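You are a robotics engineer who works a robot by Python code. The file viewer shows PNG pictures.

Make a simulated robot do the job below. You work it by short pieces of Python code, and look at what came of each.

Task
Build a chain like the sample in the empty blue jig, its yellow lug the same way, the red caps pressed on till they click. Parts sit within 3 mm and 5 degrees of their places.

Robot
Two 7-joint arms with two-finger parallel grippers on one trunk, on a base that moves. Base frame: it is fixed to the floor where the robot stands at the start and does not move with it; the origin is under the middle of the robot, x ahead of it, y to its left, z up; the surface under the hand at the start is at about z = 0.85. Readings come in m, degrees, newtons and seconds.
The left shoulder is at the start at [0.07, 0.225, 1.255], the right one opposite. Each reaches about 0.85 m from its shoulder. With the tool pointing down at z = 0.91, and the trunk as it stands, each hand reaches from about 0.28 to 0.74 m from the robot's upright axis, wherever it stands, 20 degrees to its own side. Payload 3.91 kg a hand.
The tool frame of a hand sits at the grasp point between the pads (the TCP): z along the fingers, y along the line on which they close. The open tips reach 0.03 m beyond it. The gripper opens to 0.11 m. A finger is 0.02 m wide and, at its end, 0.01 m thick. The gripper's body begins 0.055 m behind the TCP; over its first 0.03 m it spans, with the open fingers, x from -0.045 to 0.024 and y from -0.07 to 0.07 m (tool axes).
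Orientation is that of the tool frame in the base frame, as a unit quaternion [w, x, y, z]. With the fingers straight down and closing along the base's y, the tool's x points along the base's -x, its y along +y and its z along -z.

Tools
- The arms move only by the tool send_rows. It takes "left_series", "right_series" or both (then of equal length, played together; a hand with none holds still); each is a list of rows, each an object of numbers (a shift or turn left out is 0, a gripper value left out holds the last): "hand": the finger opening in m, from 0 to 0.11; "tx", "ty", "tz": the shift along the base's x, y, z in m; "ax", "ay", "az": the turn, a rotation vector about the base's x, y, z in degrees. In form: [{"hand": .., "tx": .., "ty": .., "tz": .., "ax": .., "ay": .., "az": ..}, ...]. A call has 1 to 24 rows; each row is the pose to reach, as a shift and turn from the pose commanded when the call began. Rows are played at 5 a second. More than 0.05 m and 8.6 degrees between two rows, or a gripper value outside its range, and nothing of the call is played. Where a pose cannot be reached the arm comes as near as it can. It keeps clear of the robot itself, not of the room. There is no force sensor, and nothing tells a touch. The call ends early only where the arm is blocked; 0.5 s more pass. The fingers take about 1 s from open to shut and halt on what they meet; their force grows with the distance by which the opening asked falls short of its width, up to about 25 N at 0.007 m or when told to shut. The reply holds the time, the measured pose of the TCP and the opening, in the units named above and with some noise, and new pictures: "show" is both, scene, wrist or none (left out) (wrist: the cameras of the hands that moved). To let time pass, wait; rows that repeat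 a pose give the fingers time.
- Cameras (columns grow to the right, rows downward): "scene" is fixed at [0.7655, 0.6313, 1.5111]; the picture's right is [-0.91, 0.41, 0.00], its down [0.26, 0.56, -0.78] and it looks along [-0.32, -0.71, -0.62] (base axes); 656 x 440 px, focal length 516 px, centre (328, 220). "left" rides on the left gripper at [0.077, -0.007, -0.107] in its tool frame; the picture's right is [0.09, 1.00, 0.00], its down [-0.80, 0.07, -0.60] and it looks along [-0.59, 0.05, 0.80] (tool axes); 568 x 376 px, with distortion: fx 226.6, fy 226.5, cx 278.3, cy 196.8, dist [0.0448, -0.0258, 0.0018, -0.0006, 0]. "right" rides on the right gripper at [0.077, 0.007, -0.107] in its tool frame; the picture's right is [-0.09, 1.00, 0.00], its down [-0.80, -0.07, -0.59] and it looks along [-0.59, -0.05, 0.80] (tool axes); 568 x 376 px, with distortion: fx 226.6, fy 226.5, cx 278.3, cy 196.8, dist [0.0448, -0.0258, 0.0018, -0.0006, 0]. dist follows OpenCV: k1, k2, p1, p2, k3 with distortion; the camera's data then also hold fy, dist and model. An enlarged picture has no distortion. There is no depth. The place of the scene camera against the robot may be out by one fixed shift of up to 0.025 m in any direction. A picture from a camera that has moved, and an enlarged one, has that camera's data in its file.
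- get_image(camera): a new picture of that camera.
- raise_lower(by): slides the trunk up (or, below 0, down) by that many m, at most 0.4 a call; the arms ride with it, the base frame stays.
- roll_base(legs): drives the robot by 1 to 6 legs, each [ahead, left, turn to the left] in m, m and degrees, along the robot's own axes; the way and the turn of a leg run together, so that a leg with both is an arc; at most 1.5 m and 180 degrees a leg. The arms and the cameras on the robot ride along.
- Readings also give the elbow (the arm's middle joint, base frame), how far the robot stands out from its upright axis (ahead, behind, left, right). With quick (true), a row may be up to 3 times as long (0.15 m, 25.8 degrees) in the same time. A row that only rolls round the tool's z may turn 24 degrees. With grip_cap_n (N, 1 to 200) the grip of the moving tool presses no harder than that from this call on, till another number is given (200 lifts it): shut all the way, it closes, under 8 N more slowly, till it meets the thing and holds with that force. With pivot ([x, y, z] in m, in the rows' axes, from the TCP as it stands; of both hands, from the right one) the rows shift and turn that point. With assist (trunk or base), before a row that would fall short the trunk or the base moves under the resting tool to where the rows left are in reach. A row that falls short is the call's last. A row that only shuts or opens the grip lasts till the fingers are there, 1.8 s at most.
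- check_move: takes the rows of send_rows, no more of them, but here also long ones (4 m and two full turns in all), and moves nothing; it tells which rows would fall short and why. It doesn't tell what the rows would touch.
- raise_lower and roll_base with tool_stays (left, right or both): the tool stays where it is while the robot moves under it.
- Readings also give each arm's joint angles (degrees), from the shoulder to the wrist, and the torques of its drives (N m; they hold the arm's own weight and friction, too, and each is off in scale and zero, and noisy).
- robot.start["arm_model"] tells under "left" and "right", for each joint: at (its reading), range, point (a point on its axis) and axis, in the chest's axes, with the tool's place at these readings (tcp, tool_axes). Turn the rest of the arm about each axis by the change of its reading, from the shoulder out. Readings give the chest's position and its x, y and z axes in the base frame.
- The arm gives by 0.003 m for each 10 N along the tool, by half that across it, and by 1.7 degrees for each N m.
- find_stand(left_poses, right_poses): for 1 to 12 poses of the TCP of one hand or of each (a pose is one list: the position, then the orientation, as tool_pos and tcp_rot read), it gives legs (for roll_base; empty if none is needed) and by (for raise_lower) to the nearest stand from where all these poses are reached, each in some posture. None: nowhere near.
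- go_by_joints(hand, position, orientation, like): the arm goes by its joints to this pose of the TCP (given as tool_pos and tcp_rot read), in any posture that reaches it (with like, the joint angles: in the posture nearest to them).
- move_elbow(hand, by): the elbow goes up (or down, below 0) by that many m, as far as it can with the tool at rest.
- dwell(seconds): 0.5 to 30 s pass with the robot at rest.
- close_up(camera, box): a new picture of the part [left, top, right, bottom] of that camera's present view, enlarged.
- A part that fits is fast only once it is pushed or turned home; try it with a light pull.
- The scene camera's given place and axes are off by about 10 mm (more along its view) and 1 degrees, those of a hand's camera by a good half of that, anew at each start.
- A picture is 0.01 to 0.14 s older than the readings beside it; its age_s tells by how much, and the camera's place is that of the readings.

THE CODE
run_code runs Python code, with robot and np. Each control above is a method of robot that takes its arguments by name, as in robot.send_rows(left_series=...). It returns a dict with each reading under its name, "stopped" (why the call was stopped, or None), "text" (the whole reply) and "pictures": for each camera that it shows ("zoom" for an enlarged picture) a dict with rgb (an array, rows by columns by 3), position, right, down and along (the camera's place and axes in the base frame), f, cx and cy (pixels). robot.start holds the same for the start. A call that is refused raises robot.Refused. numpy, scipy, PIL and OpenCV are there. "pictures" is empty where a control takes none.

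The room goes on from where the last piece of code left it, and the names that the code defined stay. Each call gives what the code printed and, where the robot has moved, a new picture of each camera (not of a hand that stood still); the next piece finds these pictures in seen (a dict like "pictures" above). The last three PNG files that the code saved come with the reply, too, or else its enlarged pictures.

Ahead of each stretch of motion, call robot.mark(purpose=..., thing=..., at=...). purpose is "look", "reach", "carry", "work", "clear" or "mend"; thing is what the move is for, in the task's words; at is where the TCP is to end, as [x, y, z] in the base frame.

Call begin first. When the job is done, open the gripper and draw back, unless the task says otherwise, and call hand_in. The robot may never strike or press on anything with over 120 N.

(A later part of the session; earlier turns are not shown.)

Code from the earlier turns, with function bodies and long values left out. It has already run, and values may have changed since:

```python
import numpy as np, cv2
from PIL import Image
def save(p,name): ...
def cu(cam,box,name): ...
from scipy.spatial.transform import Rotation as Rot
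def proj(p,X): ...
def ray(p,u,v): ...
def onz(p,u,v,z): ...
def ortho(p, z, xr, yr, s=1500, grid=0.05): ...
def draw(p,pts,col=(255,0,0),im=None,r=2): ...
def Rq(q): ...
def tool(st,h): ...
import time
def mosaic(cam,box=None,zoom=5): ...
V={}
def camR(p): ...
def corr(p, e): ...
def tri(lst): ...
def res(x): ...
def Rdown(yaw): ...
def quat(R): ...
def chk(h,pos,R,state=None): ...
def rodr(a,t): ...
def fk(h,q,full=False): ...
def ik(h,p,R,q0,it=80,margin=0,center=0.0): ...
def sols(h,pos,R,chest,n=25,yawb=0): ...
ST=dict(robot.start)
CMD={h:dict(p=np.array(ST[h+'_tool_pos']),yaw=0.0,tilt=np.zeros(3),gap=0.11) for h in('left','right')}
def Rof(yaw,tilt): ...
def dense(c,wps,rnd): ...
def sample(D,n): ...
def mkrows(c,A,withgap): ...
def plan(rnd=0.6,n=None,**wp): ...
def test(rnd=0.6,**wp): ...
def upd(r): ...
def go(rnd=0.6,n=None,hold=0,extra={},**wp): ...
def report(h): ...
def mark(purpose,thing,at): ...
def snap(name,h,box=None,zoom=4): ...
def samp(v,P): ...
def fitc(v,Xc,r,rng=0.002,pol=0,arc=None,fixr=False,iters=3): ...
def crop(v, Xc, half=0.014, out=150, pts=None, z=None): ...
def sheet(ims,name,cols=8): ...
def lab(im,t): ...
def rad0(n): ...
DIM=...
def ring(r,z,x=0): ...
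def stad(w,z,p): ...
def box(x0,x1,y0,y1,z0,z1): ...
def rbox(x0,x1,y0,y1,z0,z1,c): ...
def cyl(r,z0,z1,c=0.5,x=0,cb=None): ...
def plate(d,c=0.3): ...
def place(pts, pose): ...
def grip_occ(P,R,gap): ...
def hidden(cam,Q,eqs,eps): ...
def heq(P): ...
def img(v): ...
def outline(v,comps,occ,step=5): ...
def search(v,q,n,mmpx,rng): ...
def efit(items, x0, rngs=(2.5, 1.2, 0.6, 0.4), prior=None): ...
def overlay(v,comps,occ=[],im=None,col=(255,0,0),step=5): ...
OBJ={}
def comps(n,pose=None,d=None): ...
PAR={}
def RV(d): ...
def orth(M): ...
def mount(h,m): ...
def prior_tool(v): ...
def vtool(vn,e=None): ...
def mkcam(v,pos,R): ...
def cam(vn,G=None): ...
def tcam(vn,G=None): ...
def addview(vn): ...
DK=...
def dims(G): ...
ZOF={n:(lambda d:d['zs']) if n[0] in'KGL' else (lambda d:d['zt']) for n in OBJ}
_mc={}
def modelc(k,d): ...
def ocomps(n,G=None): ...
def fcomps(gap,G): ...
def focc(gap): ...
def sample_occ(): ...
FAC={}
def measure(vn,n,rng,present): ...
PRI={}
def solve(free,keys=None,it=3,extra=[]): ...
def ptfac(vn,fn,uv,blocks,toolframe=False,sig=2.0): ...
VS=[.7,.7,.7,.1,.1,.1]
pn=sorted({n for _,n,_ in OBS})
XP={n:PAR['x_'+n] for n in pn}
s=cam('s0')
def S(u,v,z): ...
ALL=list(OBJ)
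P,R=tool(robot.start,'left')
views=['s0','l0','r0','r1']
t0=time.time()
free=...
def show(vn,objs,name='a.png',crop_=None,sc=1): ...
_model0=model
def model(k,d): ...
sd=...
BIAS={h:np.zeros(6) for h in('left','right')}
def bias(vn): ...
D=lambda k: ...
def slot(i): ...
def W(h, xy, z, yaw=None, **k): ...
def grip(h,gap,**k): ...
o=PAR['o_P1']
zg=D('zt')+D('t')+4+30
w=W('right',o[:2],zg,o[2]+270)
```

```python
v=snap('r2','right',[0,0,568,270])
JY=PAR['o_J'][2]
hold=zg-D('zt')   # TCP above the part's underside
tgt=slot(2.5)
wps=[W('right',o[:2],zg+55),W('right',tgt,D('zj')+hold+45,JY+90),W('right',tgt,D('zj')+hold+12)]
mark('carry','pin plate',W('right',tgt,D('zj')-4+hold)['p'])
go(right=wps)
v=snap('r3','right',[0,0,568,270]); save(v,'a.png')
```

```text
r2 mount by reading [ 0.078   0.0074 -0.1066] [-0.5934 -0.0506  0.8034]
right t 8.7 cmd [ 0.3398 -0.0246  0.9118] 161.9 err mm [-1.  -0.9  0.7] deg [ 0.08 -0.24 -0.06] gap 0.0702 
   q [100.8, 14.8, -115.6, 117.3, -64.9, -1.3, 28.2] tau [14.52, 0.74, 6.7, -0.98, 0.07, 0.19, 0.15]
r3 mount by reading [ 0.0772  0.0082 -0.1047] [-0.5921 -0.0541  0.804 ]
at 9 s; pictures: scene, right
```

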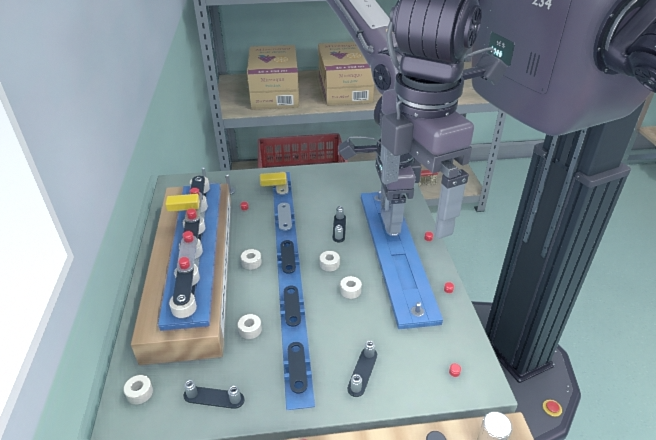

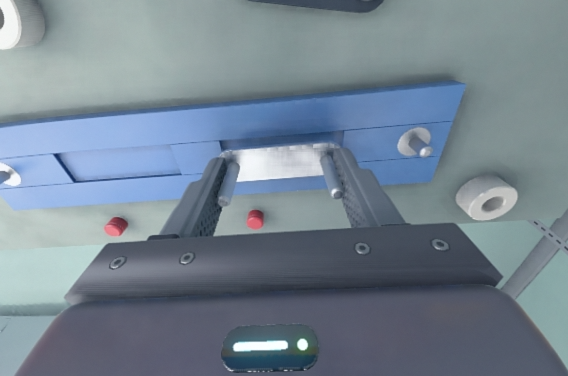

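```python
FL=np.diag([-1.,1,-1])
def hcomps(vn,G=None):
    G=G or PAR; e=G['h_'+vn]; k=V[vn]['hk']; R=FL@RV([e[4],e[5],0])@RV([0,0,e[3]])
    return [((P@R.T+FL@e[:3])/1000,u) for P,u in modelc(k,dims(G))]
def measure_h(vn,rng):
    v=V[vn]; c=tcam(vn); cs=hcomps(vn); g=v['gap']*500
    occ=[heq(b/1000) for s in(-1,1) for b in (box(-10.2,10.2,s*(g+0.3),s*(g+11),-5,30),box(-12.5,12.5,s*(g+1.5),s*(g+18),-60,7))]+[heq(box(-45,26,-72,72,-90,-52)/1000)]
    m=[]
    for ci,I,J,f,nn,q,mm in outline(c,cs,occ,4):
        e,ok=search(c,q,nn,mm,rng)
        if ok.any(): m.append((ci,I[ok],J[ok],f[ok][:,None],nn[ok],e[ok],mm[ok]))
    def rs(G):
        c=tcam(vn,G); cs=hcomps(vn,G); return np.concatenate([((proj(c,cs[ci][0][I]*(1-f)+cs[ci][0][J]*f)-e)*nn).sum(1)*mm for ci,I,J,f,nn,e,mm in m])
    mm=np.concatenate([a[6] for a in m]); N=len(mm)
    FAC[(vn,'H')]=dict(blocks=['h_'+vn,'m_'+v['cam']]+['d_'+k for k in DK[v['hk']]],rs=rs,sig=np.hypot(0.06,0.35*mm)*np.sqrt(max(1,N/30)),scale=max(0.12,rng/4),m=m)
def inl(key): 
    r=FAC[key]['rs'](PAR); return '%s n%d %.2f'%(key[1],len(r),np.mean(np.abs(r)<0.25))
def fit_held(vn,kind,e0,sig=(2,1,1,2,1,1),rngs=(1.6,1.2,0.8,0.5,0.4)):
    v=V[vn]; v['hk']=kind; PAR['h_'+vn]=np.array(e0,float); PRI['h_'+vn]=(np.array(e0,float),sig)
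    for rng in rngs: measure_h(vn,rng); sd=solve(['h_'+vn],[(vn,'H')],3)
    v['held']=[P for P,_ in hcomps(vn)]
    print('held',PAR['h_'+vn].round(2),'sd',sd['h_'+vn].round(2),inl((vn,'H')))
def locate(vn,marks,present,move=[],rngs=(2.5,1.5,1.0,0.6,0.4),vs=None):
    if vn not in PAR: addview(vn)
    PRI[vn]=(np.zeros(6),vs or [1.2,1.2,1.2,.1,.1,.12])
    for rng in rngs:
        for n in marks+move: measure(vn,n,rng,present)
        keys=[(vn,n) for n in marks+move]
        sd=solve([vn]+['o_'+n for n in move],keys,3)
    print(vn,'sd',sd[vn].round(2),[inl(k) for k in keys if k in FAC])
    for n in move: print('  ',n,PAR['o_'+n].round(2),sd['o_'+n].round(2))
    return bias(vn)
def held_world(vn):
    P,R=vtool(vn); e=PAR['h_'+vn]; Ro=R@FL@RV([e[4],e[5],0])@RV([0,0,e[3]]); c=P*1000+R@FL@e[:3]
    return c,np.degrees(np.arctan2(Ro[1,0],Ro[0,0])),Ro
def showm(vn,objs,name='a.png',crop_=None,sc=1):
    c=cam(vn); im=c['rgb'].copy()
    for n in objs:
        if (vn,n) not in FAC: continue
        F=FAC[(vn,n)]; cc,cs=(tcam(vn),hcomps(vn)) if n=='H' else (tcam(vn),fcomps(V[vn]['gap'],PAR)) if n=='F' else (c,ocomps(n))
        for ci,I,J,f,nn,e,mm in F['m']:
            Q=proj(cc,cs[ci][0][I]*(1-f)+cs[ci][0][J]*f); rr=np.abs(((Q-e)*nn).sum(1)*mm)
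            for q,a in zip(Q,rr): cv2.circle(im,(int(q[0]*16),int(q[1]*16)),13,(0,255,0) if a<0.25 else (255,0,0),-1,cv2.LINE_AA,4)
    if crop_: im=im[crop_[1]:crop_[3],crop_[0]:crop_[2]]
    if sc!=1: im=cv2.resize(im,None,fx=sc,fy=sc,interpolation=cv2.INTER_CUBIC if sc>1 else cv2.INTER_AREA)
    Image.fromarray(im).save(name)
rest=[n for n in ALL if n!='P1']
for vn in('r2','r3'):
    fit_held(vn,'P',[0,0,-hold,90,0,0]); locate(vn,rest,rest)
    print(held_world(vn)[:2])
print('target',slot(2.5),JY)
showm('r3',rest+['H'],'a.png',[0,0,2200,1000],0.9); showm('r3',rest+['H'],'b.png',[800,480,1500,880],2)
```

```text
held [  0.07  -0.16 -37.86  90.05   0.02   0.68] sd [0.07 0.05 0.14 0.1  0.15 0.14] H n364 0.93
r2 sd [0.14 0.07 0.06 0.06 0.04 0.03] ['RF n28 1.00', 'G n110 0.98', 'L n90 0.99']
r2 true-cmd [-0.28 -2.51 -0.26 -0.07  0.16  0.05] | reading-true [ 0.06  1.06 -0.47 -0.09 -0.17  0.05] | camdata-true [-0.47  0.24 -0.73  0.02  0.02 -0.05]
(array([ 319.0828, -205.2222,  848.3119]), np.float64(-172.78052512346372))
held [  0.04  -0.18 -37.86  90.07   0.01   0.87] sd [0.07 0.05 0.14 0.1  0.15 0.15] H n351 0.94
r3 sd [0.03 0.04 0.02 0.01 0.02 0.01] ['RA n62 1.00', 'RF n76 0.92', 'C2 n22 1.00', 'C3 n27 1.00', 'B1 n102 1.00', 'J n1220 0.68']
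r3 true-cmd [ 0.02 -0.55  0.48  0.26 -0.19 -0.16] | reading-true [-1.06 -0.35  0.26 -0.19 -0.05  0.1 ] | camdata-true [-1.27 -1.27 -1.93 -0.04 -0.05  0.1 ]
(array([340.0033, -24.7917, 874.3788]), np.float64(-108.20616265497661))
target [339.191  -26.4747] 71.8683709300338
at 9 s; pictures: a.png, b.png
```

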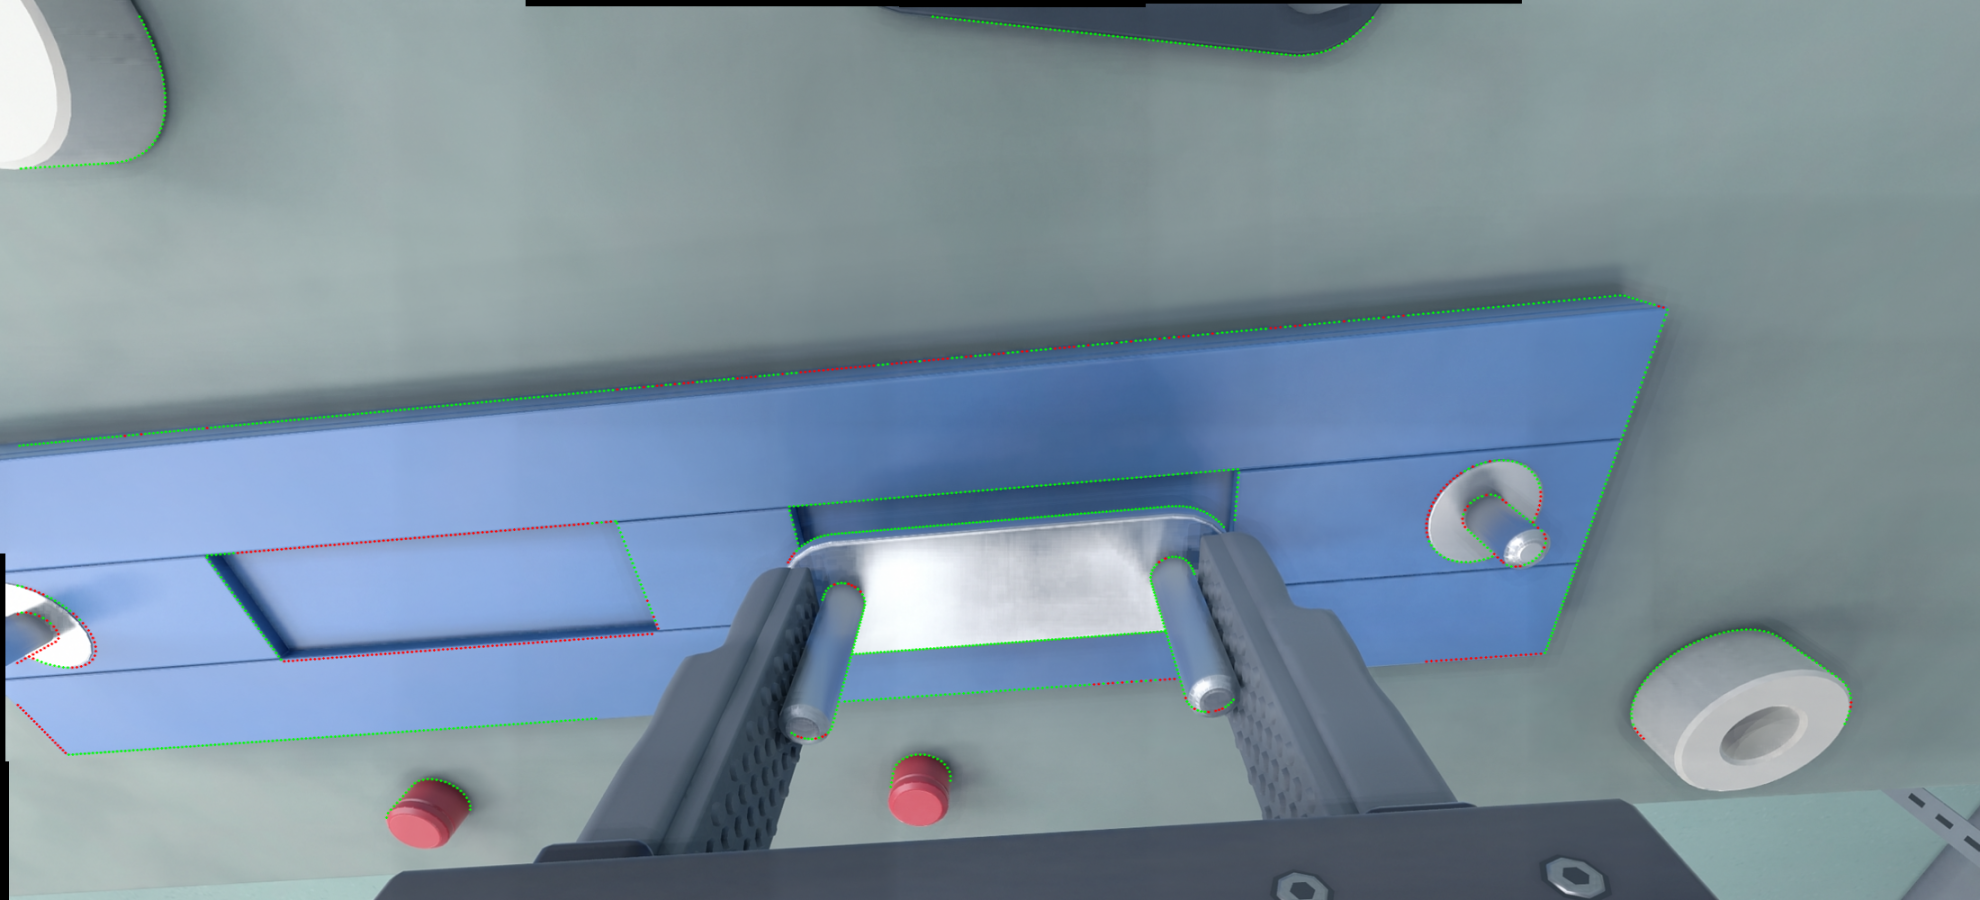

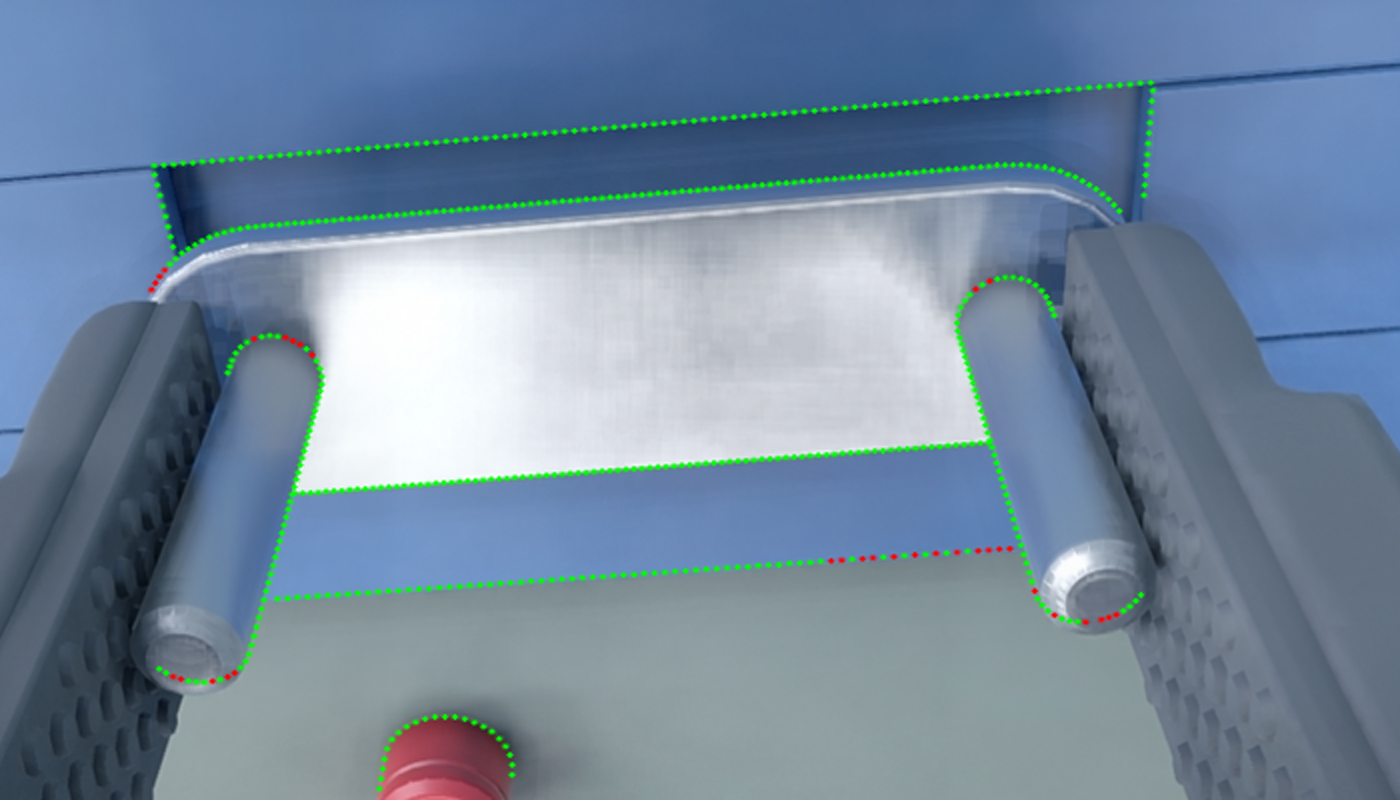

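```python
def model(k,d):
    h=d['p']/2
    if k=='R': return [(cyl(d['rR'],0,d['hR'],0.9),1)]
    if k=='C': return [(cyl(d['rc'],0,d['hc'],1.1,cb=0.5),1)]
    if k in'KG': return [(plate(d),1)]
    if k=='L': return [(plate(d),1),(rbox(-d['lw'],d['lw'],-d['l1'],-d['l0'],d['t'],d['t']+d['lh'],1.5),0)]
    if k=='P': return [(plate(d),1)]+[(cyl(d['rp'],d['t'],d['hp'],1.6,s*h,cb=0),1) for s in(-1,1)]
    if k=='B': return [(plate(d),1)]+[(cyl(d['rb'],d['t'],d['hb'],0.8,s*h,cb=0),1) for s in(-1,1)]+[(cyl(d['rn'],d['hb'],d['hn'],0.6,s*h,cb=0),1) for s in(-1,1)]
    t=d['zj']-d['zt']
    out=[(rbox(-d['jl'],d['jl'],-d['jw'],d['jw'],0,t,0.3),1)]+[(cyl(d['rw'],t,t+d['tw'],0.05,s*5*h,cb=0),1) for s in(-1,1)]+[(cyl(d['rp'],t+d['tw'],d['hj']-d['zt'],1.6,s*5*h,cb=0),1) for s in(-1,1)]
    out+=[(box(s*2*h-d['recl'],s*2*h+d['recl'],-d['recw'],d['recw'],t+0.04,t+0.05),1) for s in(-1,1)]
    return out
_mc.clear()
def setd(**k):
    for a,x in k.items(): PAR['d_'+a]=np.array([float(x)]); PRI['d_'+a]=(np.array([float(x)]),[1.0])
setd(hp=44.5,rn=6.1,hn=27.5,hb=23.3,hj=879.5,tw=0.4)
PRES={vn:list(ALL) for vn in views}; PRES['r2']=rest; PRES['r3']=rest
def remeasure(vns,rng):
    for vn in vns:
        for n in PRES[vn]: measure(vn,n,rng,PRES[vn])
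        if 'hk' in V[vn]: measure_h(vn,rng)
        elif vn[0]!='s': measure(vn,'F',min(rng,0.8),[])
for vn in('r2','r3'): PRI[vn]=(np.zeros(6),VS)
free=['m_left','m_right','m_scene','l0','r0','r1','r2','r3','h_r2','h_r3']+['o_'+n for n in ALL]+['d_'+k for k in DIM]
for rng in (1.2,0.9,0.6,0.5):
    remeasure(PRES,rng); sd=solve(free,it=4)
for b in free:
    if b[0] not in'od' or b in('o_J','o_P1'): print(b,PAR[b].round(2),sd[b].round(2))
print({k:round(float(D(k)),2) for k in DIM})
for vn in PRES: print(vn,[inl(k) for k in FAC if k[0]==vn])
for vn in('r0','r1','r2','r3'): bias(vn)
print(held_world('r2')[:2],held_world('r3')[:2],slot(2.5))
showm('r3',rest+['H'],'a.png',[0,200,2200,900],0.9)
```

```text
m_left [ 1.87 -2.88 11.12  0.39  0.32  0.29] [0.16 0.24 0.15 0.06 0.08 0.07]
m_right [-3.11 -0.96  1.32  0.21  0.11  0.  ] [0.12 0.15 0.1  0.04 0.05 0.05]
m_scene [  6.14   5.31 -18.88  -0.39  -0.34  -0.48] [0.95 1.04 0.64 0.01 0.01 0.05]
l0 [ 0.09  0.22 -1.01 -0.01  0.04  0.01] [0.43 0.52 0.38 0.06 0.08 0.07]
r0 [-1.06  0.64 -0.33  0.09 -0.05  0.02] [0.36 0.35 0.38 0.04 0.06 0.05]
r1 [ 0.26 -0.97  0.01 -0.09 -0.    0.01] [0.35 0.39 0.3  0.06 0.05 0.05]
r2 [-0.07 -0.61  0.37 -0.01  0.04  0.01] [0.36 0.39 0.32 0.07 0.06 0.05]
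r3 [ 0.77  0.71  0.54  0.07  0.02 -0.06] [0.33 0.33 0.31 0.04 0.06 0.05]
h_r2 [  0.28  -0.16 -38.31  90.04  -0.02  -0.01] [0.13 0.05 0.25 0.1  0.13 0.19]
h_r3 [  0.22  -0.17 -38.25  90.03   0.01   0.31] [0.13 0.05 0.25 0.1  0.13 0.19]
o_P1 [ 318.45 -204.63 -172.88] [0.36 0.35 0.1 ]
o_J [358.63  33.27  71.85] [0.33 0.37 0.06]
{'zt': 847.44, 'p': 63.04, 'w': 12.42, 't': 3.94, 'rR': 17.96, 'hR': 18.86, 'rp': 3.96, 'hp': 44.8, 'rb': 7.49, 'hb': 23.1, 'rn': 6.23, 'hn': 26.4, 'rc': 7.91, 'hc': 12.53, 'zs': 859.37, 'jw': 35.9, 'jl': 180.12, 'zj': 861.0, 'rw': 10.77, 'tw': 0.42, 'hj': 879.67, 'recw': 13.22, 'recl': 44.9, 'lw': 13.0, 'l0': -10.0, 'l1': 45.0, 'lh': 17.0, 'wf': 9.85}
s0 ['RA n71 0.99', 'RB n67 0.94', 'RC n67 0.96', 'RD n78 1.00', 'RE n92 1.00', 'RF n33 1.00', 'C1 n28 0.93', 'C2 n27 1.00', 'C3 n34 1.00', 'C4 n41 1.00', 'B1 n159 0.86', 'B2 n241 0.78', 'B3 n254 0.80', 'P1 n146 0.68', 'G n73 1.00', 'K1 n85 0.94', 'K2 n102 0.96', 'K3 n125 0.97', 'L n50 0.90', 'J n654 0.82']
l0 ['RA n65 0.98', 'RB n69 1.00', 'RC n56 1.00', 'RD n44 0.93', 'RE n21 0.81', 'C1 n33 1.00', 'C4 n32 0.94', 'B1 n250 0.78', 'B2 n169 0.62', 'B3 n115 0.65', 'G n120 0.96', 'K1 n104 0.99', 'K2 n76 0.97', 'K3 n81 0.94', 'J n430 0.93', 'F n150 0.98']
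r0 ['RA n73 0.81', 'RB n67 0.76', 'RC n51 0.71', 'C1 n24 0.92', 'B1 n232 0.75', 'B2 n184 0.76', 'B3 n43 0.63', 'P2 n76 0.80', 'G n98 0.58', 'K1 n92 0.73', 'K2 n87 0.80', 'K3 n83 0.81', 'L n91 0.51', 'J n128 0.37', 'F n122 0.98']
r1 ['RF n23 1.00', 'P1 n254 0.85', 'G n136 0.99', 'L n123 0.99', 'J n142 0.99', 'F n121 0.99']
r2 ['H n382 0.94', 'RF n28 1.00', 'G n111 0.98', 'L n89 0.98']
r3 ['H n355 0.95', 'RA n61 1.00', 'RF n76 1.00', 'C2 n22 1.00', 'C3 n27 1.00', 'B1 n101 1.00', 'J n1217 0.82']
r0 true-cmd [-0.87 -0.31 -0.59 -0.02  0.03  0.02] | reading-true [ 0.87  0.31  0.59 -0.09 -0.03 -0.02] | camdata-true [ 1.26 -1.6   0.06 -0.09  0.08 -0.02]
r1 true-cmd [-0.82 -1.79 -1.11 -0.14 -0.1  -0.02] | reading-true [-0.31  1.03  0.81  0.06  0.01 -0.11] | camdata-true [-0.21  0.9  -0.83  0.11 -0.    0.03]
r2 true-cmd [-0.55 -2.46 -0.49 -0.09  0.17  0.03] | reading-true [ 0.33  1.02 -0.24 -0.07 -0.18  0.06] | camdata-true [-0.2   0.2  -0.5   0.04  0.01 -0.04]
r3 true-cmd [-0.37 -0.65  0.18  0.25 -0.23 -0.12] | reading-true [-0.66 -0.25  0.56 -0.17 -0.02  0.06] | camdata-true [-0.88 -1.16 -1.63 -0.03 -0.02  0.06]
(array([ 318.7744, -204.9822,  847.6319]), np.float64(-172.8043125196209)) (array([339.4625, -24.8528, 873.6954]), np.float64(-108.19995404557947)) [338.9942 -26.6335]
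at 9 s; pictures: a.png
```

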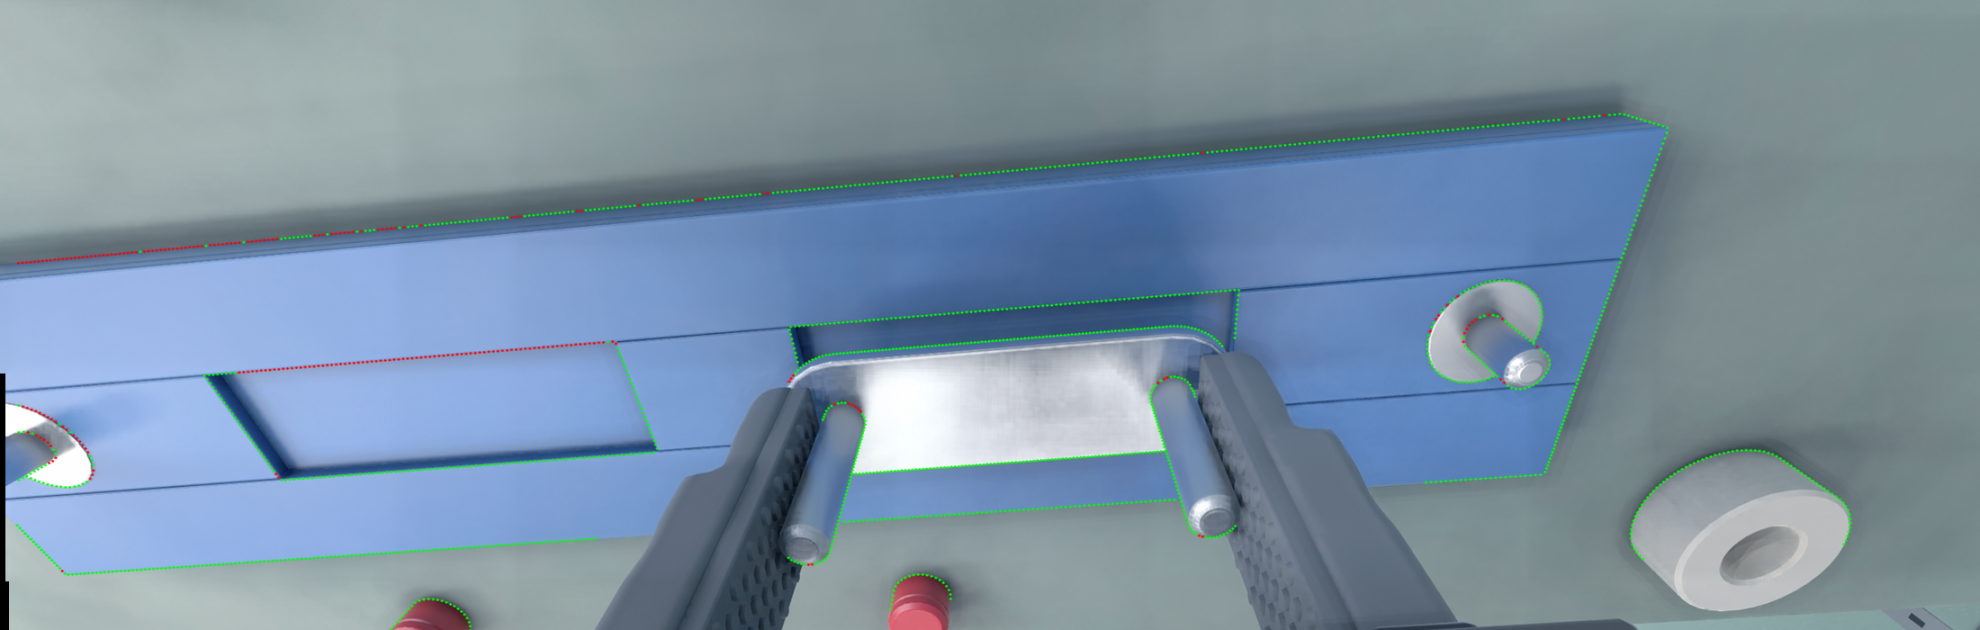

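```python
def aim(vn,xy,z,yaw=None,**k):
    h=V[vn]['cam']; c,y,Ro=held_world(vn); cm=V[vn]['cmd']
    d=np.r_[xy,z]-c; w=dict(p=cm['p']+d/1000,**k); dy=0
    if yaw is not None: dy=(yaw-y+90)%180-90; w['yaw']=cm['yaw']+dy
    print('aim: shift',d.round(2),'turn',round(dy,2),'part tilt',np.degrees(Ro[:2,2]).round(2)); return w
def look(vn,h,marks,kind=None,e0=None,move=[],box=[0,0,568,270],present=None,zoom=4,**k):
    snap(vn,h,box,zoom)
    if kind: fit_held(vn,kind,e0,**k)
    PRES[vn]=list(present or marks+move)
    b=locate(vn,marks,PRES[vn],move); BIAS[h]=b
    if kind: c,y,_=held_world(vn); print('part at',c.round(2),round(y,2))
JY=PAR['o_J'][2]
go(right=[aim('r3',slot(2.5),D('zj')+1.2,JY,v=0.01)])
look('r4','right',rest,'P',PAR['h_r3']); print(slot(2.5))
showm('r4',rest+['H'],'a.png',[700,400,1600,880],1.6)
```

```text
aim: shift [ -0.47  -1.78 -11.5 ] turn 0.05 part tilt [-0.52 -0.15]
right t 10.4 cmd [ 0.3394 -0.0264  0.9003] 161.9 err mm [-1.8 -0.4  0.9] deg [ 0.08 -0.24 -0.24] gap 0.0702 
   q [99.5, 14.7, -116.7, 116.7, -64.1, -2.8, 27.5] tau [15.0, 0.58, 6.59, -0.84, 0.01, 0.17, 0.12]
r4 mount by reading [ 0.0776  0.0073 -0.1066] [-0.5913 -0.0534  0.8046]
held [  0.22  -0.18 -38.24  90.03  -0.04   0.21] sd [0.06 0.05 0.12 0.08 0.11 0.11] H n376 0.97
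r4 sd [0.04 0.05 0.02 0.03 0.03 0.01] ['RA n47 1.00', 'RF n71 1.00', 'B1 n88 1.00', 'J n1190 0.90']
r4 true-cmd [-0.79 -0.42  0.58  0.25 -0.22 -0.22] | reading-true [-0.98  0.    0.36 -0.17 -0.03 -0.03] | camdata-true [-0.45 -0.27 -0.01 -0.05 -0.09  0.03]
part at [338.57 -26.4  862.61] -108.25
[338.9942 -26.6335]
at 10 s; pictures: scene, right, a.png
```

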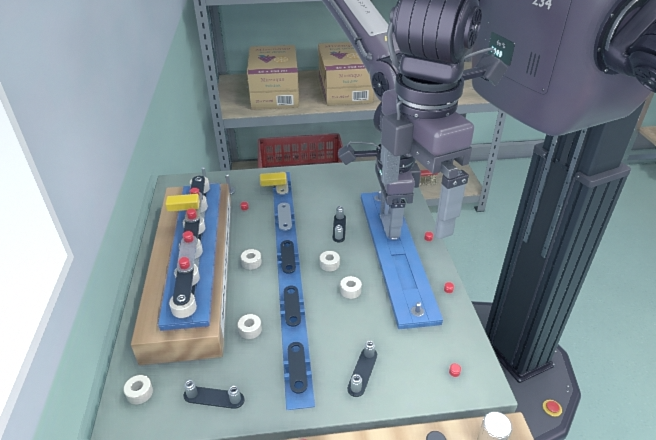

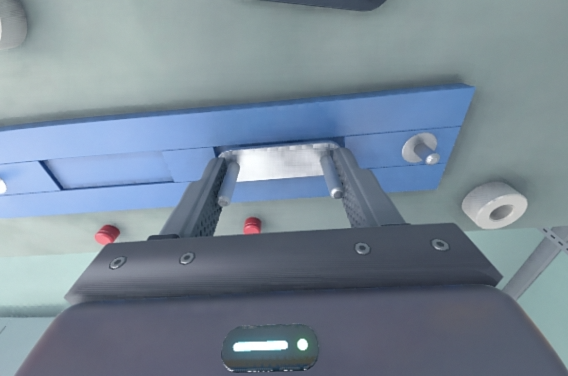

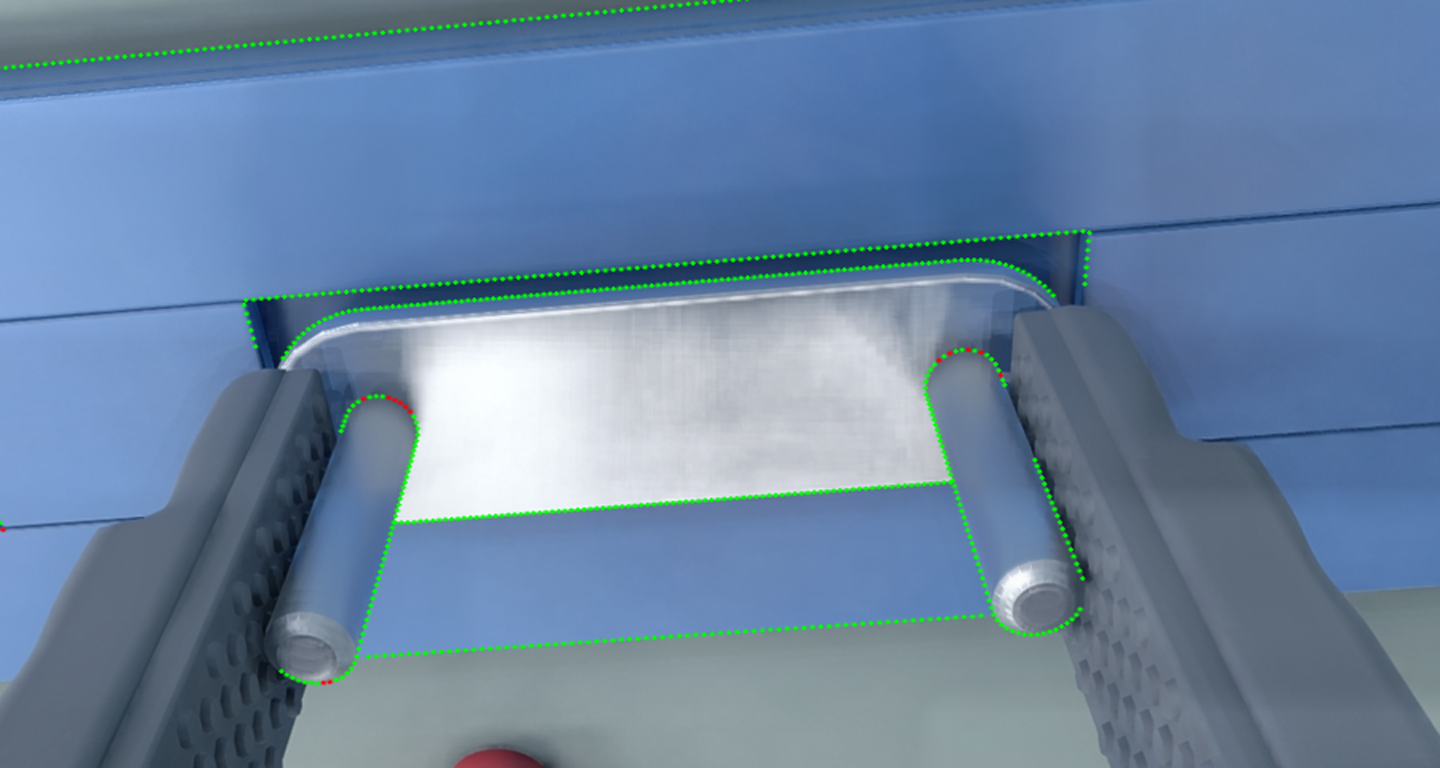

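```python
go(right=[aim('r4',slot(2.5),857.2,JY,v=0.01)])
look('r5','right',rest,'P',PAR['h_r4']); print(slot(2.5))
showm('r5',[],'a.png',[700,400,1600,880],1.6)
```

```text
aim: shift [ 0.42 -0.23 -5.41] turn 0.1 part tilt [-0.43 -0.22]
right t 11.2 cmd [ 0.3398 -0.0266  0.8949] 162.0 err mm [-1.8  0.   0.3] deg [-0.11  0.02  0.13] gap 0.0702 
   q [98.9, 14.3, -117.2, 115.7, -63.9, -3.0, 26.7] tau [13.79, 0.05, 6.6, -0.81, 0.28, 0.26, 0.14]
r5 mount by reading [ 0.0777  0.0074 -0.107 ] [-0.5902 -0.0535  0.8055]
held [  0.32  -0.14 -38.21  90.02   0.05   0.16] sd [0.07 0.04 0.12 0.1  0.12 0.1 ] H n335 0.73
r5 sd [0.04 0.05 0.02 0.03 0.03 0.01] ['RA n39 1.00', 'RF n66 1.00', 'B1 n103 1.00', 'J n1230 0.89']
r5 true-cmd [-0.2  -0.18  0.91 -0.02 -0.09  0.1 ] | reading-true [-1.59  0.2  -0.57 -0.09  0.11  0.03] | camdata-true [-0.85 -0.25 -0.72 -0.09  0.01 -0.06]
part at [339.39 -26.58 857.56] -107.84
[338.9942 -26.6335]
at 11 s; pictures: scene, right, a.png
```

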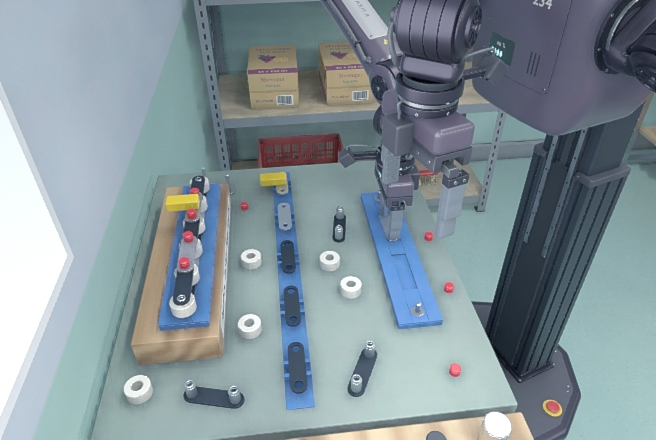

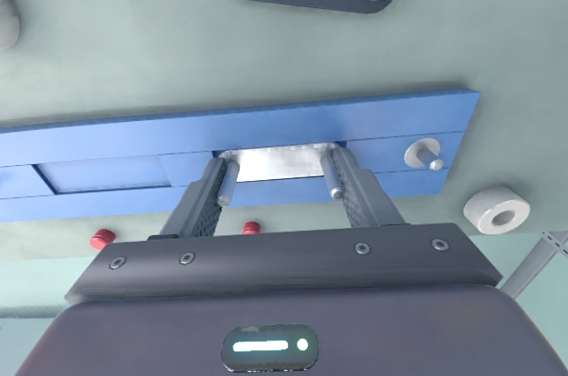

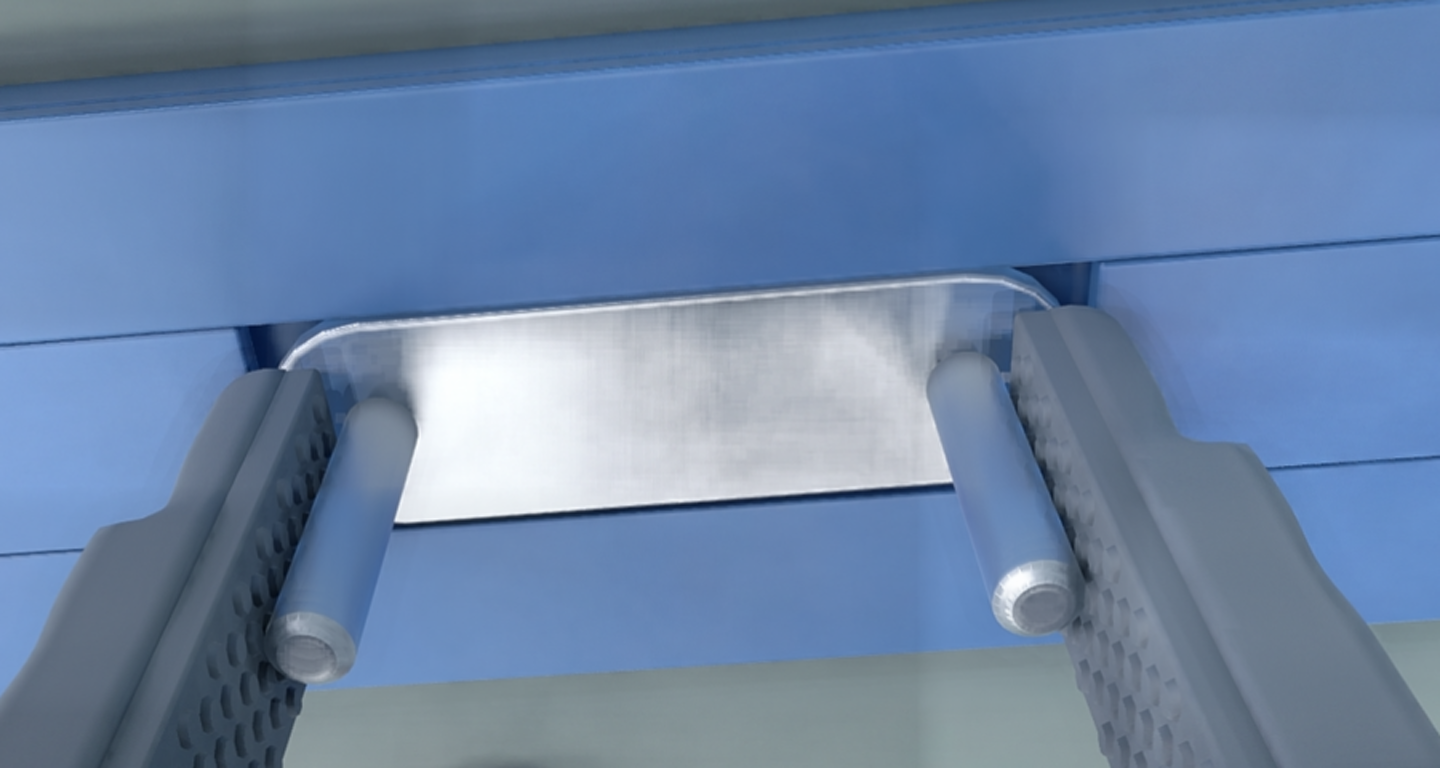

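```python
def NU(xy):
    a=np.radians(PAR['o_J'][2]); return np.array([xy[0]*np.sin(a)-xy[1]*np.cos(a),xy[0]*np.cos(a)+xy[1]*np.sin(a)])
c=cam('r0'); print('block corner',NU(onz(c,527,591,D('zt')/1000)*1000),'top',tri([(c,(511,631)),(cam('s0'),(553*1.25,175*1.25))]))
def settle(n,vn,z):
    c,y,_=held_world(vn); m=n+'j'; PAR['o_'+m]=np.r_[c[:2],y]; ZOF[m]=(lambda d,z=z:d['zj']+z); return m
done=[settle('P1','r5',-3.55)]
def up(h,z): 
    p=CMD[h]['p'].copy(); p[2]=(z-BIAS[h][2])/1000; return dict(p=p)
o=PAR['o_P2']; print(o)
mark('clear','pin plate',up('right',950)['p'])
grip('right',0.086)
mark('reach','second pin plate',W('right',o[:2],zg)['p'])
go(right=[up('right',965),W('right',o[:2],955,o[2]+90)])
rest.remove('P2')
look('r6','right',rest,move=['P2'],present=rest+['P2']+done)
showm('r6',rest+['P2'],'a.png',None,0.8)
```

```text
block corner [643.6634 -56.2045] top [ 0.5916 -0.2523  0.8964]
[ 603.4923 -319.5004  -51.4445]
right grip -> 0.0864 t 12.0 None
right t 17.0 cmd [ 0.6037 -0.3193  0.9541] 38.5 err mm [-2.1 -1.7 -0.7] deg [-0.22 -0.08 -0.03] gap 0.0864 
   q [98.2, 35.8, -115.2, 60.8, -75.1, 15.3, 77.3] tau [20.04, -1.65, 6.18, -2.81, -0.04, 0.21, 0.15]
r6 mount by reading [ 0.0787  0.0059 -0.107 ] [-0.5912 -0.0518  0.8049]
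r6 sd [0.1  0.08 0.13 0.02 0.05 0.01] ['RB n19 0.74', 'C1 n16 1.00', 'G n149 0.79', 'L n91 0.97', 'P2 n259 0.76']
   P2 [ 602.29 -318.67  -51.39] [0.07 0.08 0.11]
r6 true-cmd [-2.65 -2.87 -1.55  0.08 -0.21 -0.22] | reading-true [ 0.56  1.19  0.85 -0.29  0.14  0.19] | camdata-true [-0.19 -0.75  0.83 -0.27  0.19  0.14]
at 17 s; pictures: scene, right, a.png
```

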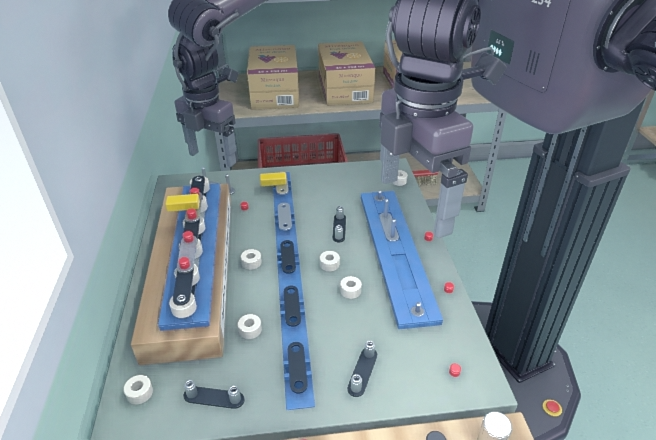

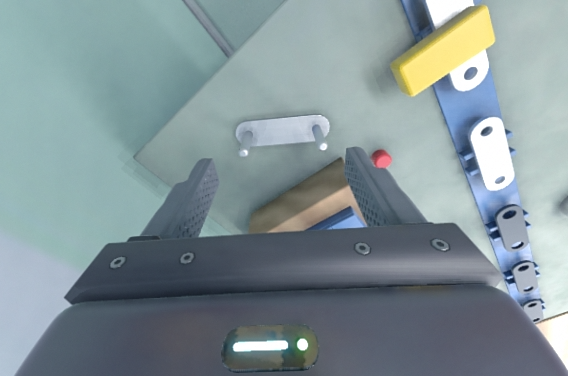

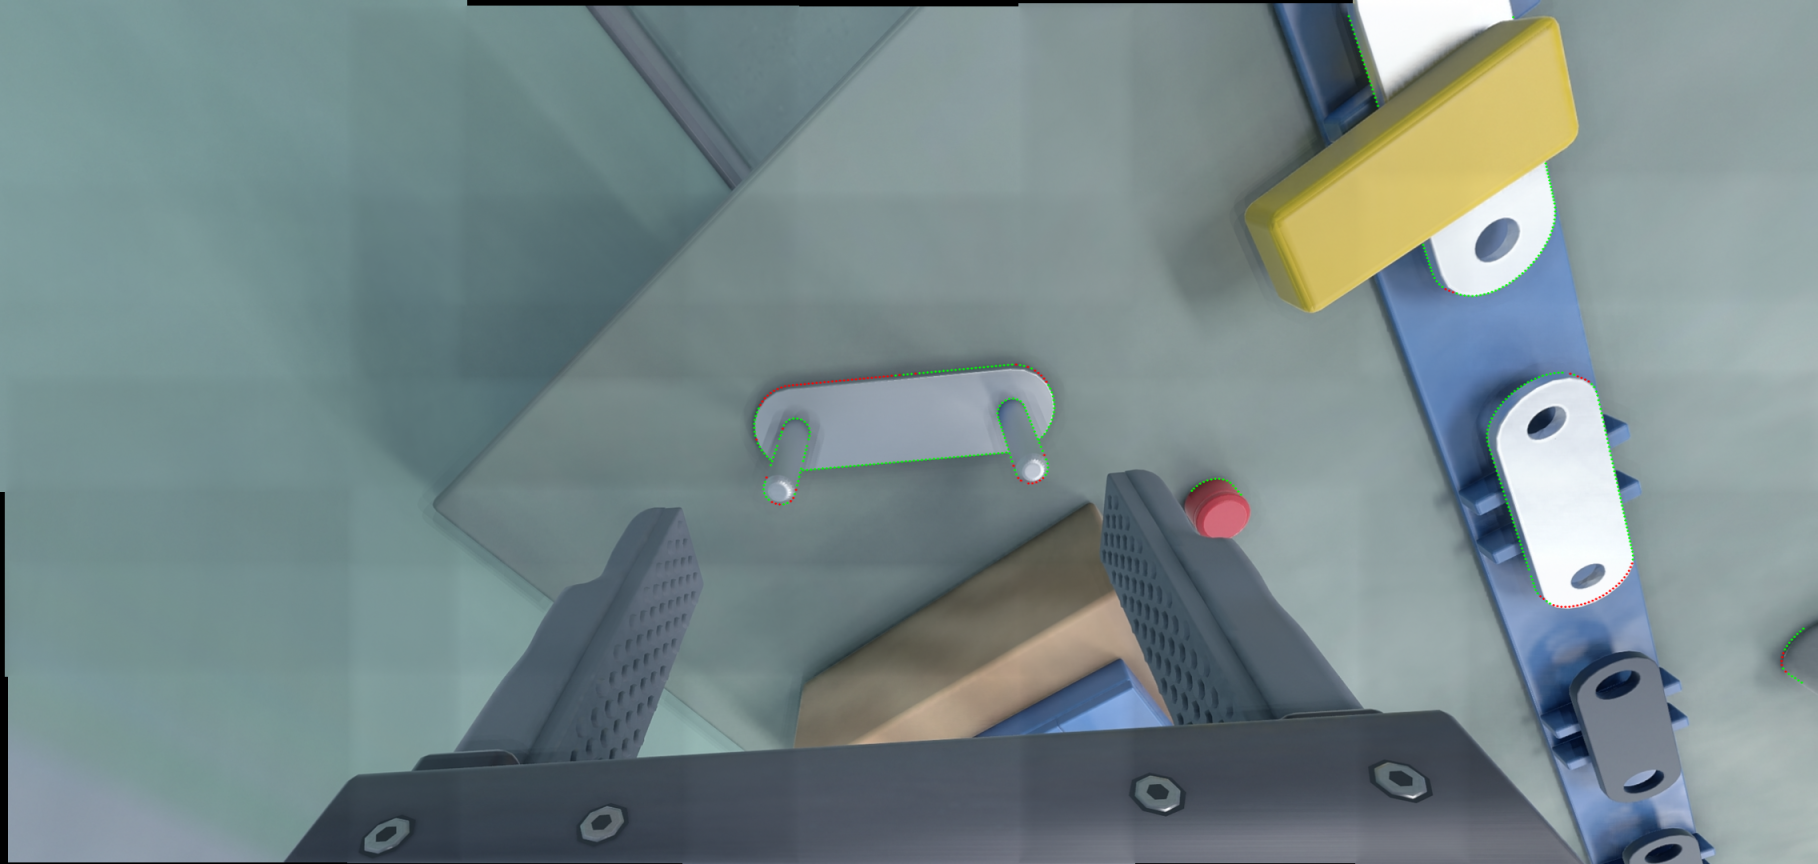

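```python
PRES['r6']=rest+['P2']
for vn in('r4','r5','r6'): PRI[vn]=(np.zeros(6),VS)
CAL=['s0','l0','r0','r1','r2','r3','r4','r6']
def gba(rngs=(0.9,0.6,0.5),re=None,quiet=False):
    keys=lambda:[k for k in FAC if k[0] in CAL]
    for rng in rngs:
        remeasure(re or CAL,rng)
        objs=sorted({k[1] for k in keys() if k[1] not in'FH'})
        free=['m_left','m_right','m_scene']+[v for v in CAL if v[0]!='s']+['h_'+v for v in CAL if 'hk' in V[v]]+['o_'+n for n in objs]+['d_'+k for k in DIM]
        sd=solve(free,keys(),4)
    for b in free[:3]: print(b,PAR[b].round(2))
    print({k:round(float(D(k)),2) for k in DIM})
    if not quiet:
        for vn in (re or CAL): print(vn,[inl(k) for k in FAC if k[0]==vn])
PAR['r6'][:]=0
gba(rngs=(1.5,1.0,0.6,0.5))
BIAS['right']=bias('r6'); print(PAR['o_P2'],PAR['o_J'])
o=PAR['o_P2']; ob=PAR['o_B2']; tgt=slot(4.5)
zg=D('zt')+38; hold=38
test(right=[W('right',o[:2],zg,o[2]+90),W('right',o[:2],zg+75),W('right',tgt,D('zj')+hold+60,JY+90),W('right',tgt,D('zj')+hold+4)],left=[W('left',ob[:2],950,ob[2]-90,gap=0.096)])
```

```text
m_left [ 1.88 -2.87 11.12  0.39  0.32  0.3 ]
m_right [-3.08 -1.02  1.39  0.2   0.08 -0.02]
m_scene [  6.02   5.16 -19.05  -0.39  -0.33  -0.49]
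{'zt': 847.52, 'p': 63.05, 'w': 12.41, 't': 3.98, 'rR': 17.96, 'hR': 18.86, 'rp': 3.98, 'hp': 44.86, 'rb': 7.47, 'hb': 24.04, 'rn': 7.46, 'hn': 25.08, 'rc': 7.9, 'hc': 12.58, 'zs': 859.56, 'jw': 35.94, 'jl': 180.13, 'zj': 861.08, 'rw': 10.71, 'tw': 0.54, 'hj': 879.74, 'recw': 13.22, 'recl': 44.88, 'lw': 13.0, 'l0': -10.0, 'l1': 45.0, 'lh': 17.0, 'wf': 9.85}
s0 ['RA n71 1.00', 'RB n67 0.94', 'RC n67 0.93', 'RD n78 1.00', 'RE n92 1.00', 'RF n32 0.97', 'C1 n28 0.96', 'C2 n27 1.00', 'C3 n34 1.00', 'C4 n41 1.00', 'B1 n158 0.88', 'B2 n241 0.85', 'B3 n253 0.85', 'P1 n147 0.66', 'G n73 0.92', 'K1 n85 0.92', 'K2 n102 0.98', 'K3 n125 0.96', 'L n50 0.80', 'J n655 0.85']
l0 ['RA n65 0.98', 'RB n69 1.00', 'RC n56 0.98', 'RD n44 0.91', 'RE n21 0.81', 'C1 n33 1.00', 'C4 n32 0.94', 'B1 n250 0.89', 'B2 n162 0.79', 'B3 n113 0.77', 'G n120 0.97', 'K1 n104 0.99', 'K2 n76 0.97', 'K3 n82 0.95', 'J n429 0.91', 'F n150 0.97']
r0 ['RA n73 0.81', 'RB n67 0.75', 'RC n51 0.69', 'C1 n24 0.96', 'B1 n228 0.86', 'B2 n184 0.72', 'B3 n42 0.67', 'P2 n77 0.66', 'G n98 0.59', 'K1 n92 0.77', 'K2 n87 0.80', 'K3 n83 0.82', 'L n91 0.51', 'J n129 0.61', 'F n122 0.98']
r1 ['RF n23 1.00', 'P1 n254 0.85', 'G n136 0.99', 'L n123 0.99', 'J n143 0.94', 'F n121 0.99']
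r2 ['H n382 0.94', 'RF n28 1.00', 'G n111 0.98', 'L n90 0.99']
r3 ['H n389 0.96', 'RA n61 1.00', 'RF n76 1.00', 'C2 n22 1.00', 'C3 n27 1.00', 'B1 n101 1.00', 'J n1218 0.91']
r4 ['H n389 0.96', 'RA n47 1.00', 'RF n72 1.00', 'B1 n88 1.00', 'J n1192 0.90']
r6 ['RB n20 0.80', 'C1 n16 1.00', 'G n149 0.85', 'L n91 0.97', 'P2 n258 0.74', 'F n121 1.00']
r6 true-cmd [-2.23 -2.48 -1.24 -0.08 -0.01 -0.08] | reading-true [ 0.14  0.8   0.55 -0.14 -0.07  0.05] | camdata-true [-0.61 -1.14  0.53 -0.11 -0.01  0.  ]
[ 602.4209 -318.4879  -51.2366] [358.4996  33.1739  71.8204]
23 rows: every row is in reach
at 17 s; pictures: scene
```

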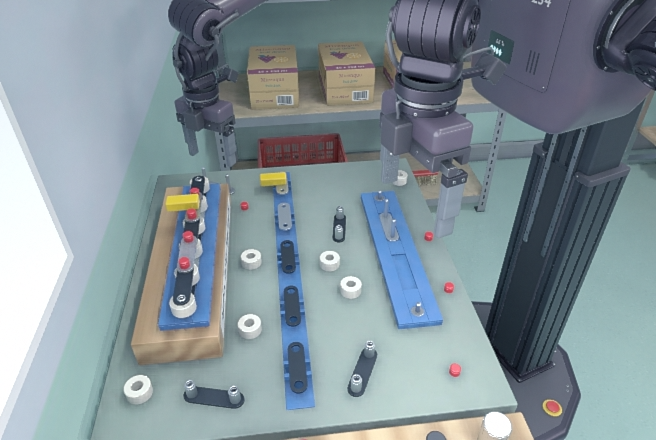

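```python
w=W('right',o[:2],zg,o[2]+90)
mark('reach','second pin plate',w['p'])
go(right=[w]); grip('right',0.065)
```

```text
right t 18.1 cmd [ 0.6046 -0.316   0.8868] 38.8 err mm [-2.  -0.4 -1.4] deg [-0.25  0.03  0.05] gap 0.0864 
   q [90.1, 32.8, -115.3, 55.5, -68.8, 13.8, 76.5] tau [19.51, 0.11, 5.53, -2.84, 0.11, 0.11, 0.15]
right grip -> 0.0705 t 19.2 None
at 19 s; pictures: scene, right
```

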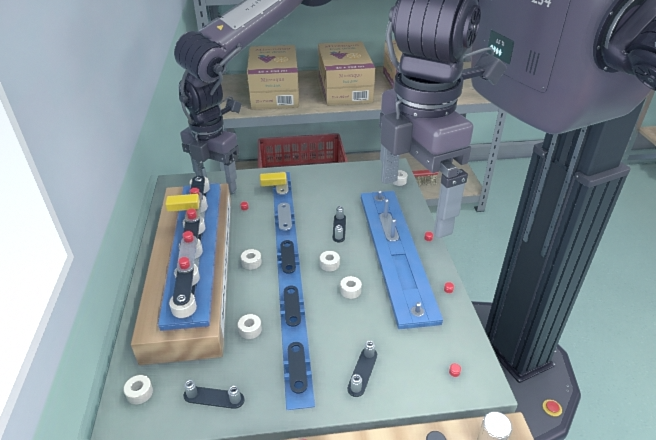

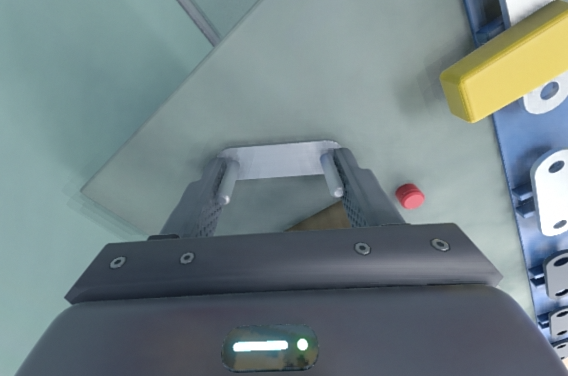

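```python
BJ={'right':np.array([-0.6,-0.5,0.5,0,0,-0.1])}
w0=up('right',zg+85); BIAS['right']=BJ['right'].copy(); JY=PAR['o_J'][2]
mark('carry','second pin plate',W('right',tgt,857.5+hold)['p'])
go(right=[w0,W('right',tgt,D('zj')+hold+65,JY+90),W('right',tgt,D('zj')+hold+5)],left=[W('left',ob[:2],950,ob[2]-90,gap=0.094)])
look('r7','right',rest,'P',[0.2,-0.1,-38,90,0,0],move=done,present=rest+done); print(slot(4.5),slot(2.5))
showm('r7',rest+done+['H'],'a.png',[0,200,2200,950],0.9)
```

```text
right t 25.3 cmd [0.3788 0.0936 0.9036] 161.9 err mm [-1.7  1.2  0.2] deg [-0.1   0.13 -0.11] gap 0.0705 
   q [100.0, -7.9, -115.7, 91.6, -62.7, 9.0, 27.6] tau [15.82, 1.53, 6.82, -2.39, 0.06, 0.2, 0.07]
left t 25.3 cmd [0.537  0.2383 0.951 ] -45.6 err mm [ 0.4  0.7 -1. ] deg [-0.21  0.09 -0.02] gap 0.0947 
   q [108.2, 37.1, -125.2, 88.3, -66.3, 15.1, 94.3] tau [17.68, -2.13, 6.08, -2.69, -0.12, 0.12, 0.23]
r7 mount by reading [ 0.078   0.0085 -0.1068] [-0.5912 -0.0536  0.8048]
held [  0.17  -0.52 -37.36  89.29  -1.12  -2.95] sd [0.06 0.05 0.13 0.08 0.13 0.11] H n315 0.83
r7 sd [0.03 0.03 0.04 0.01 0.02 0.01] ['RA n57 1.00', 'C3 n17 1.00', 'C4 n66 1.00', 'B2 n27 1.00', 'J n1172 0.93', 'P1j n416 0.69']
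   P1j [ 338.97  -26.62 -107.9 ] [0.07 0.07 0.06]
r7 true-cmd [-0.97  0.33 -0.17 -0.05  0.08 -0.16] | reading-true [-0.71  0.89  0.39 -0.05  0.05  0.05] | camdata-true [-0.12 -0.74  0.19 -0.02  0.03 -0.05]
part at [377.76  94.42 866.05] -108.98
[378.1723  93.0807] [338.8268 -26.733 ]
at 25 s; pictures: scene, right, left, a.png
```

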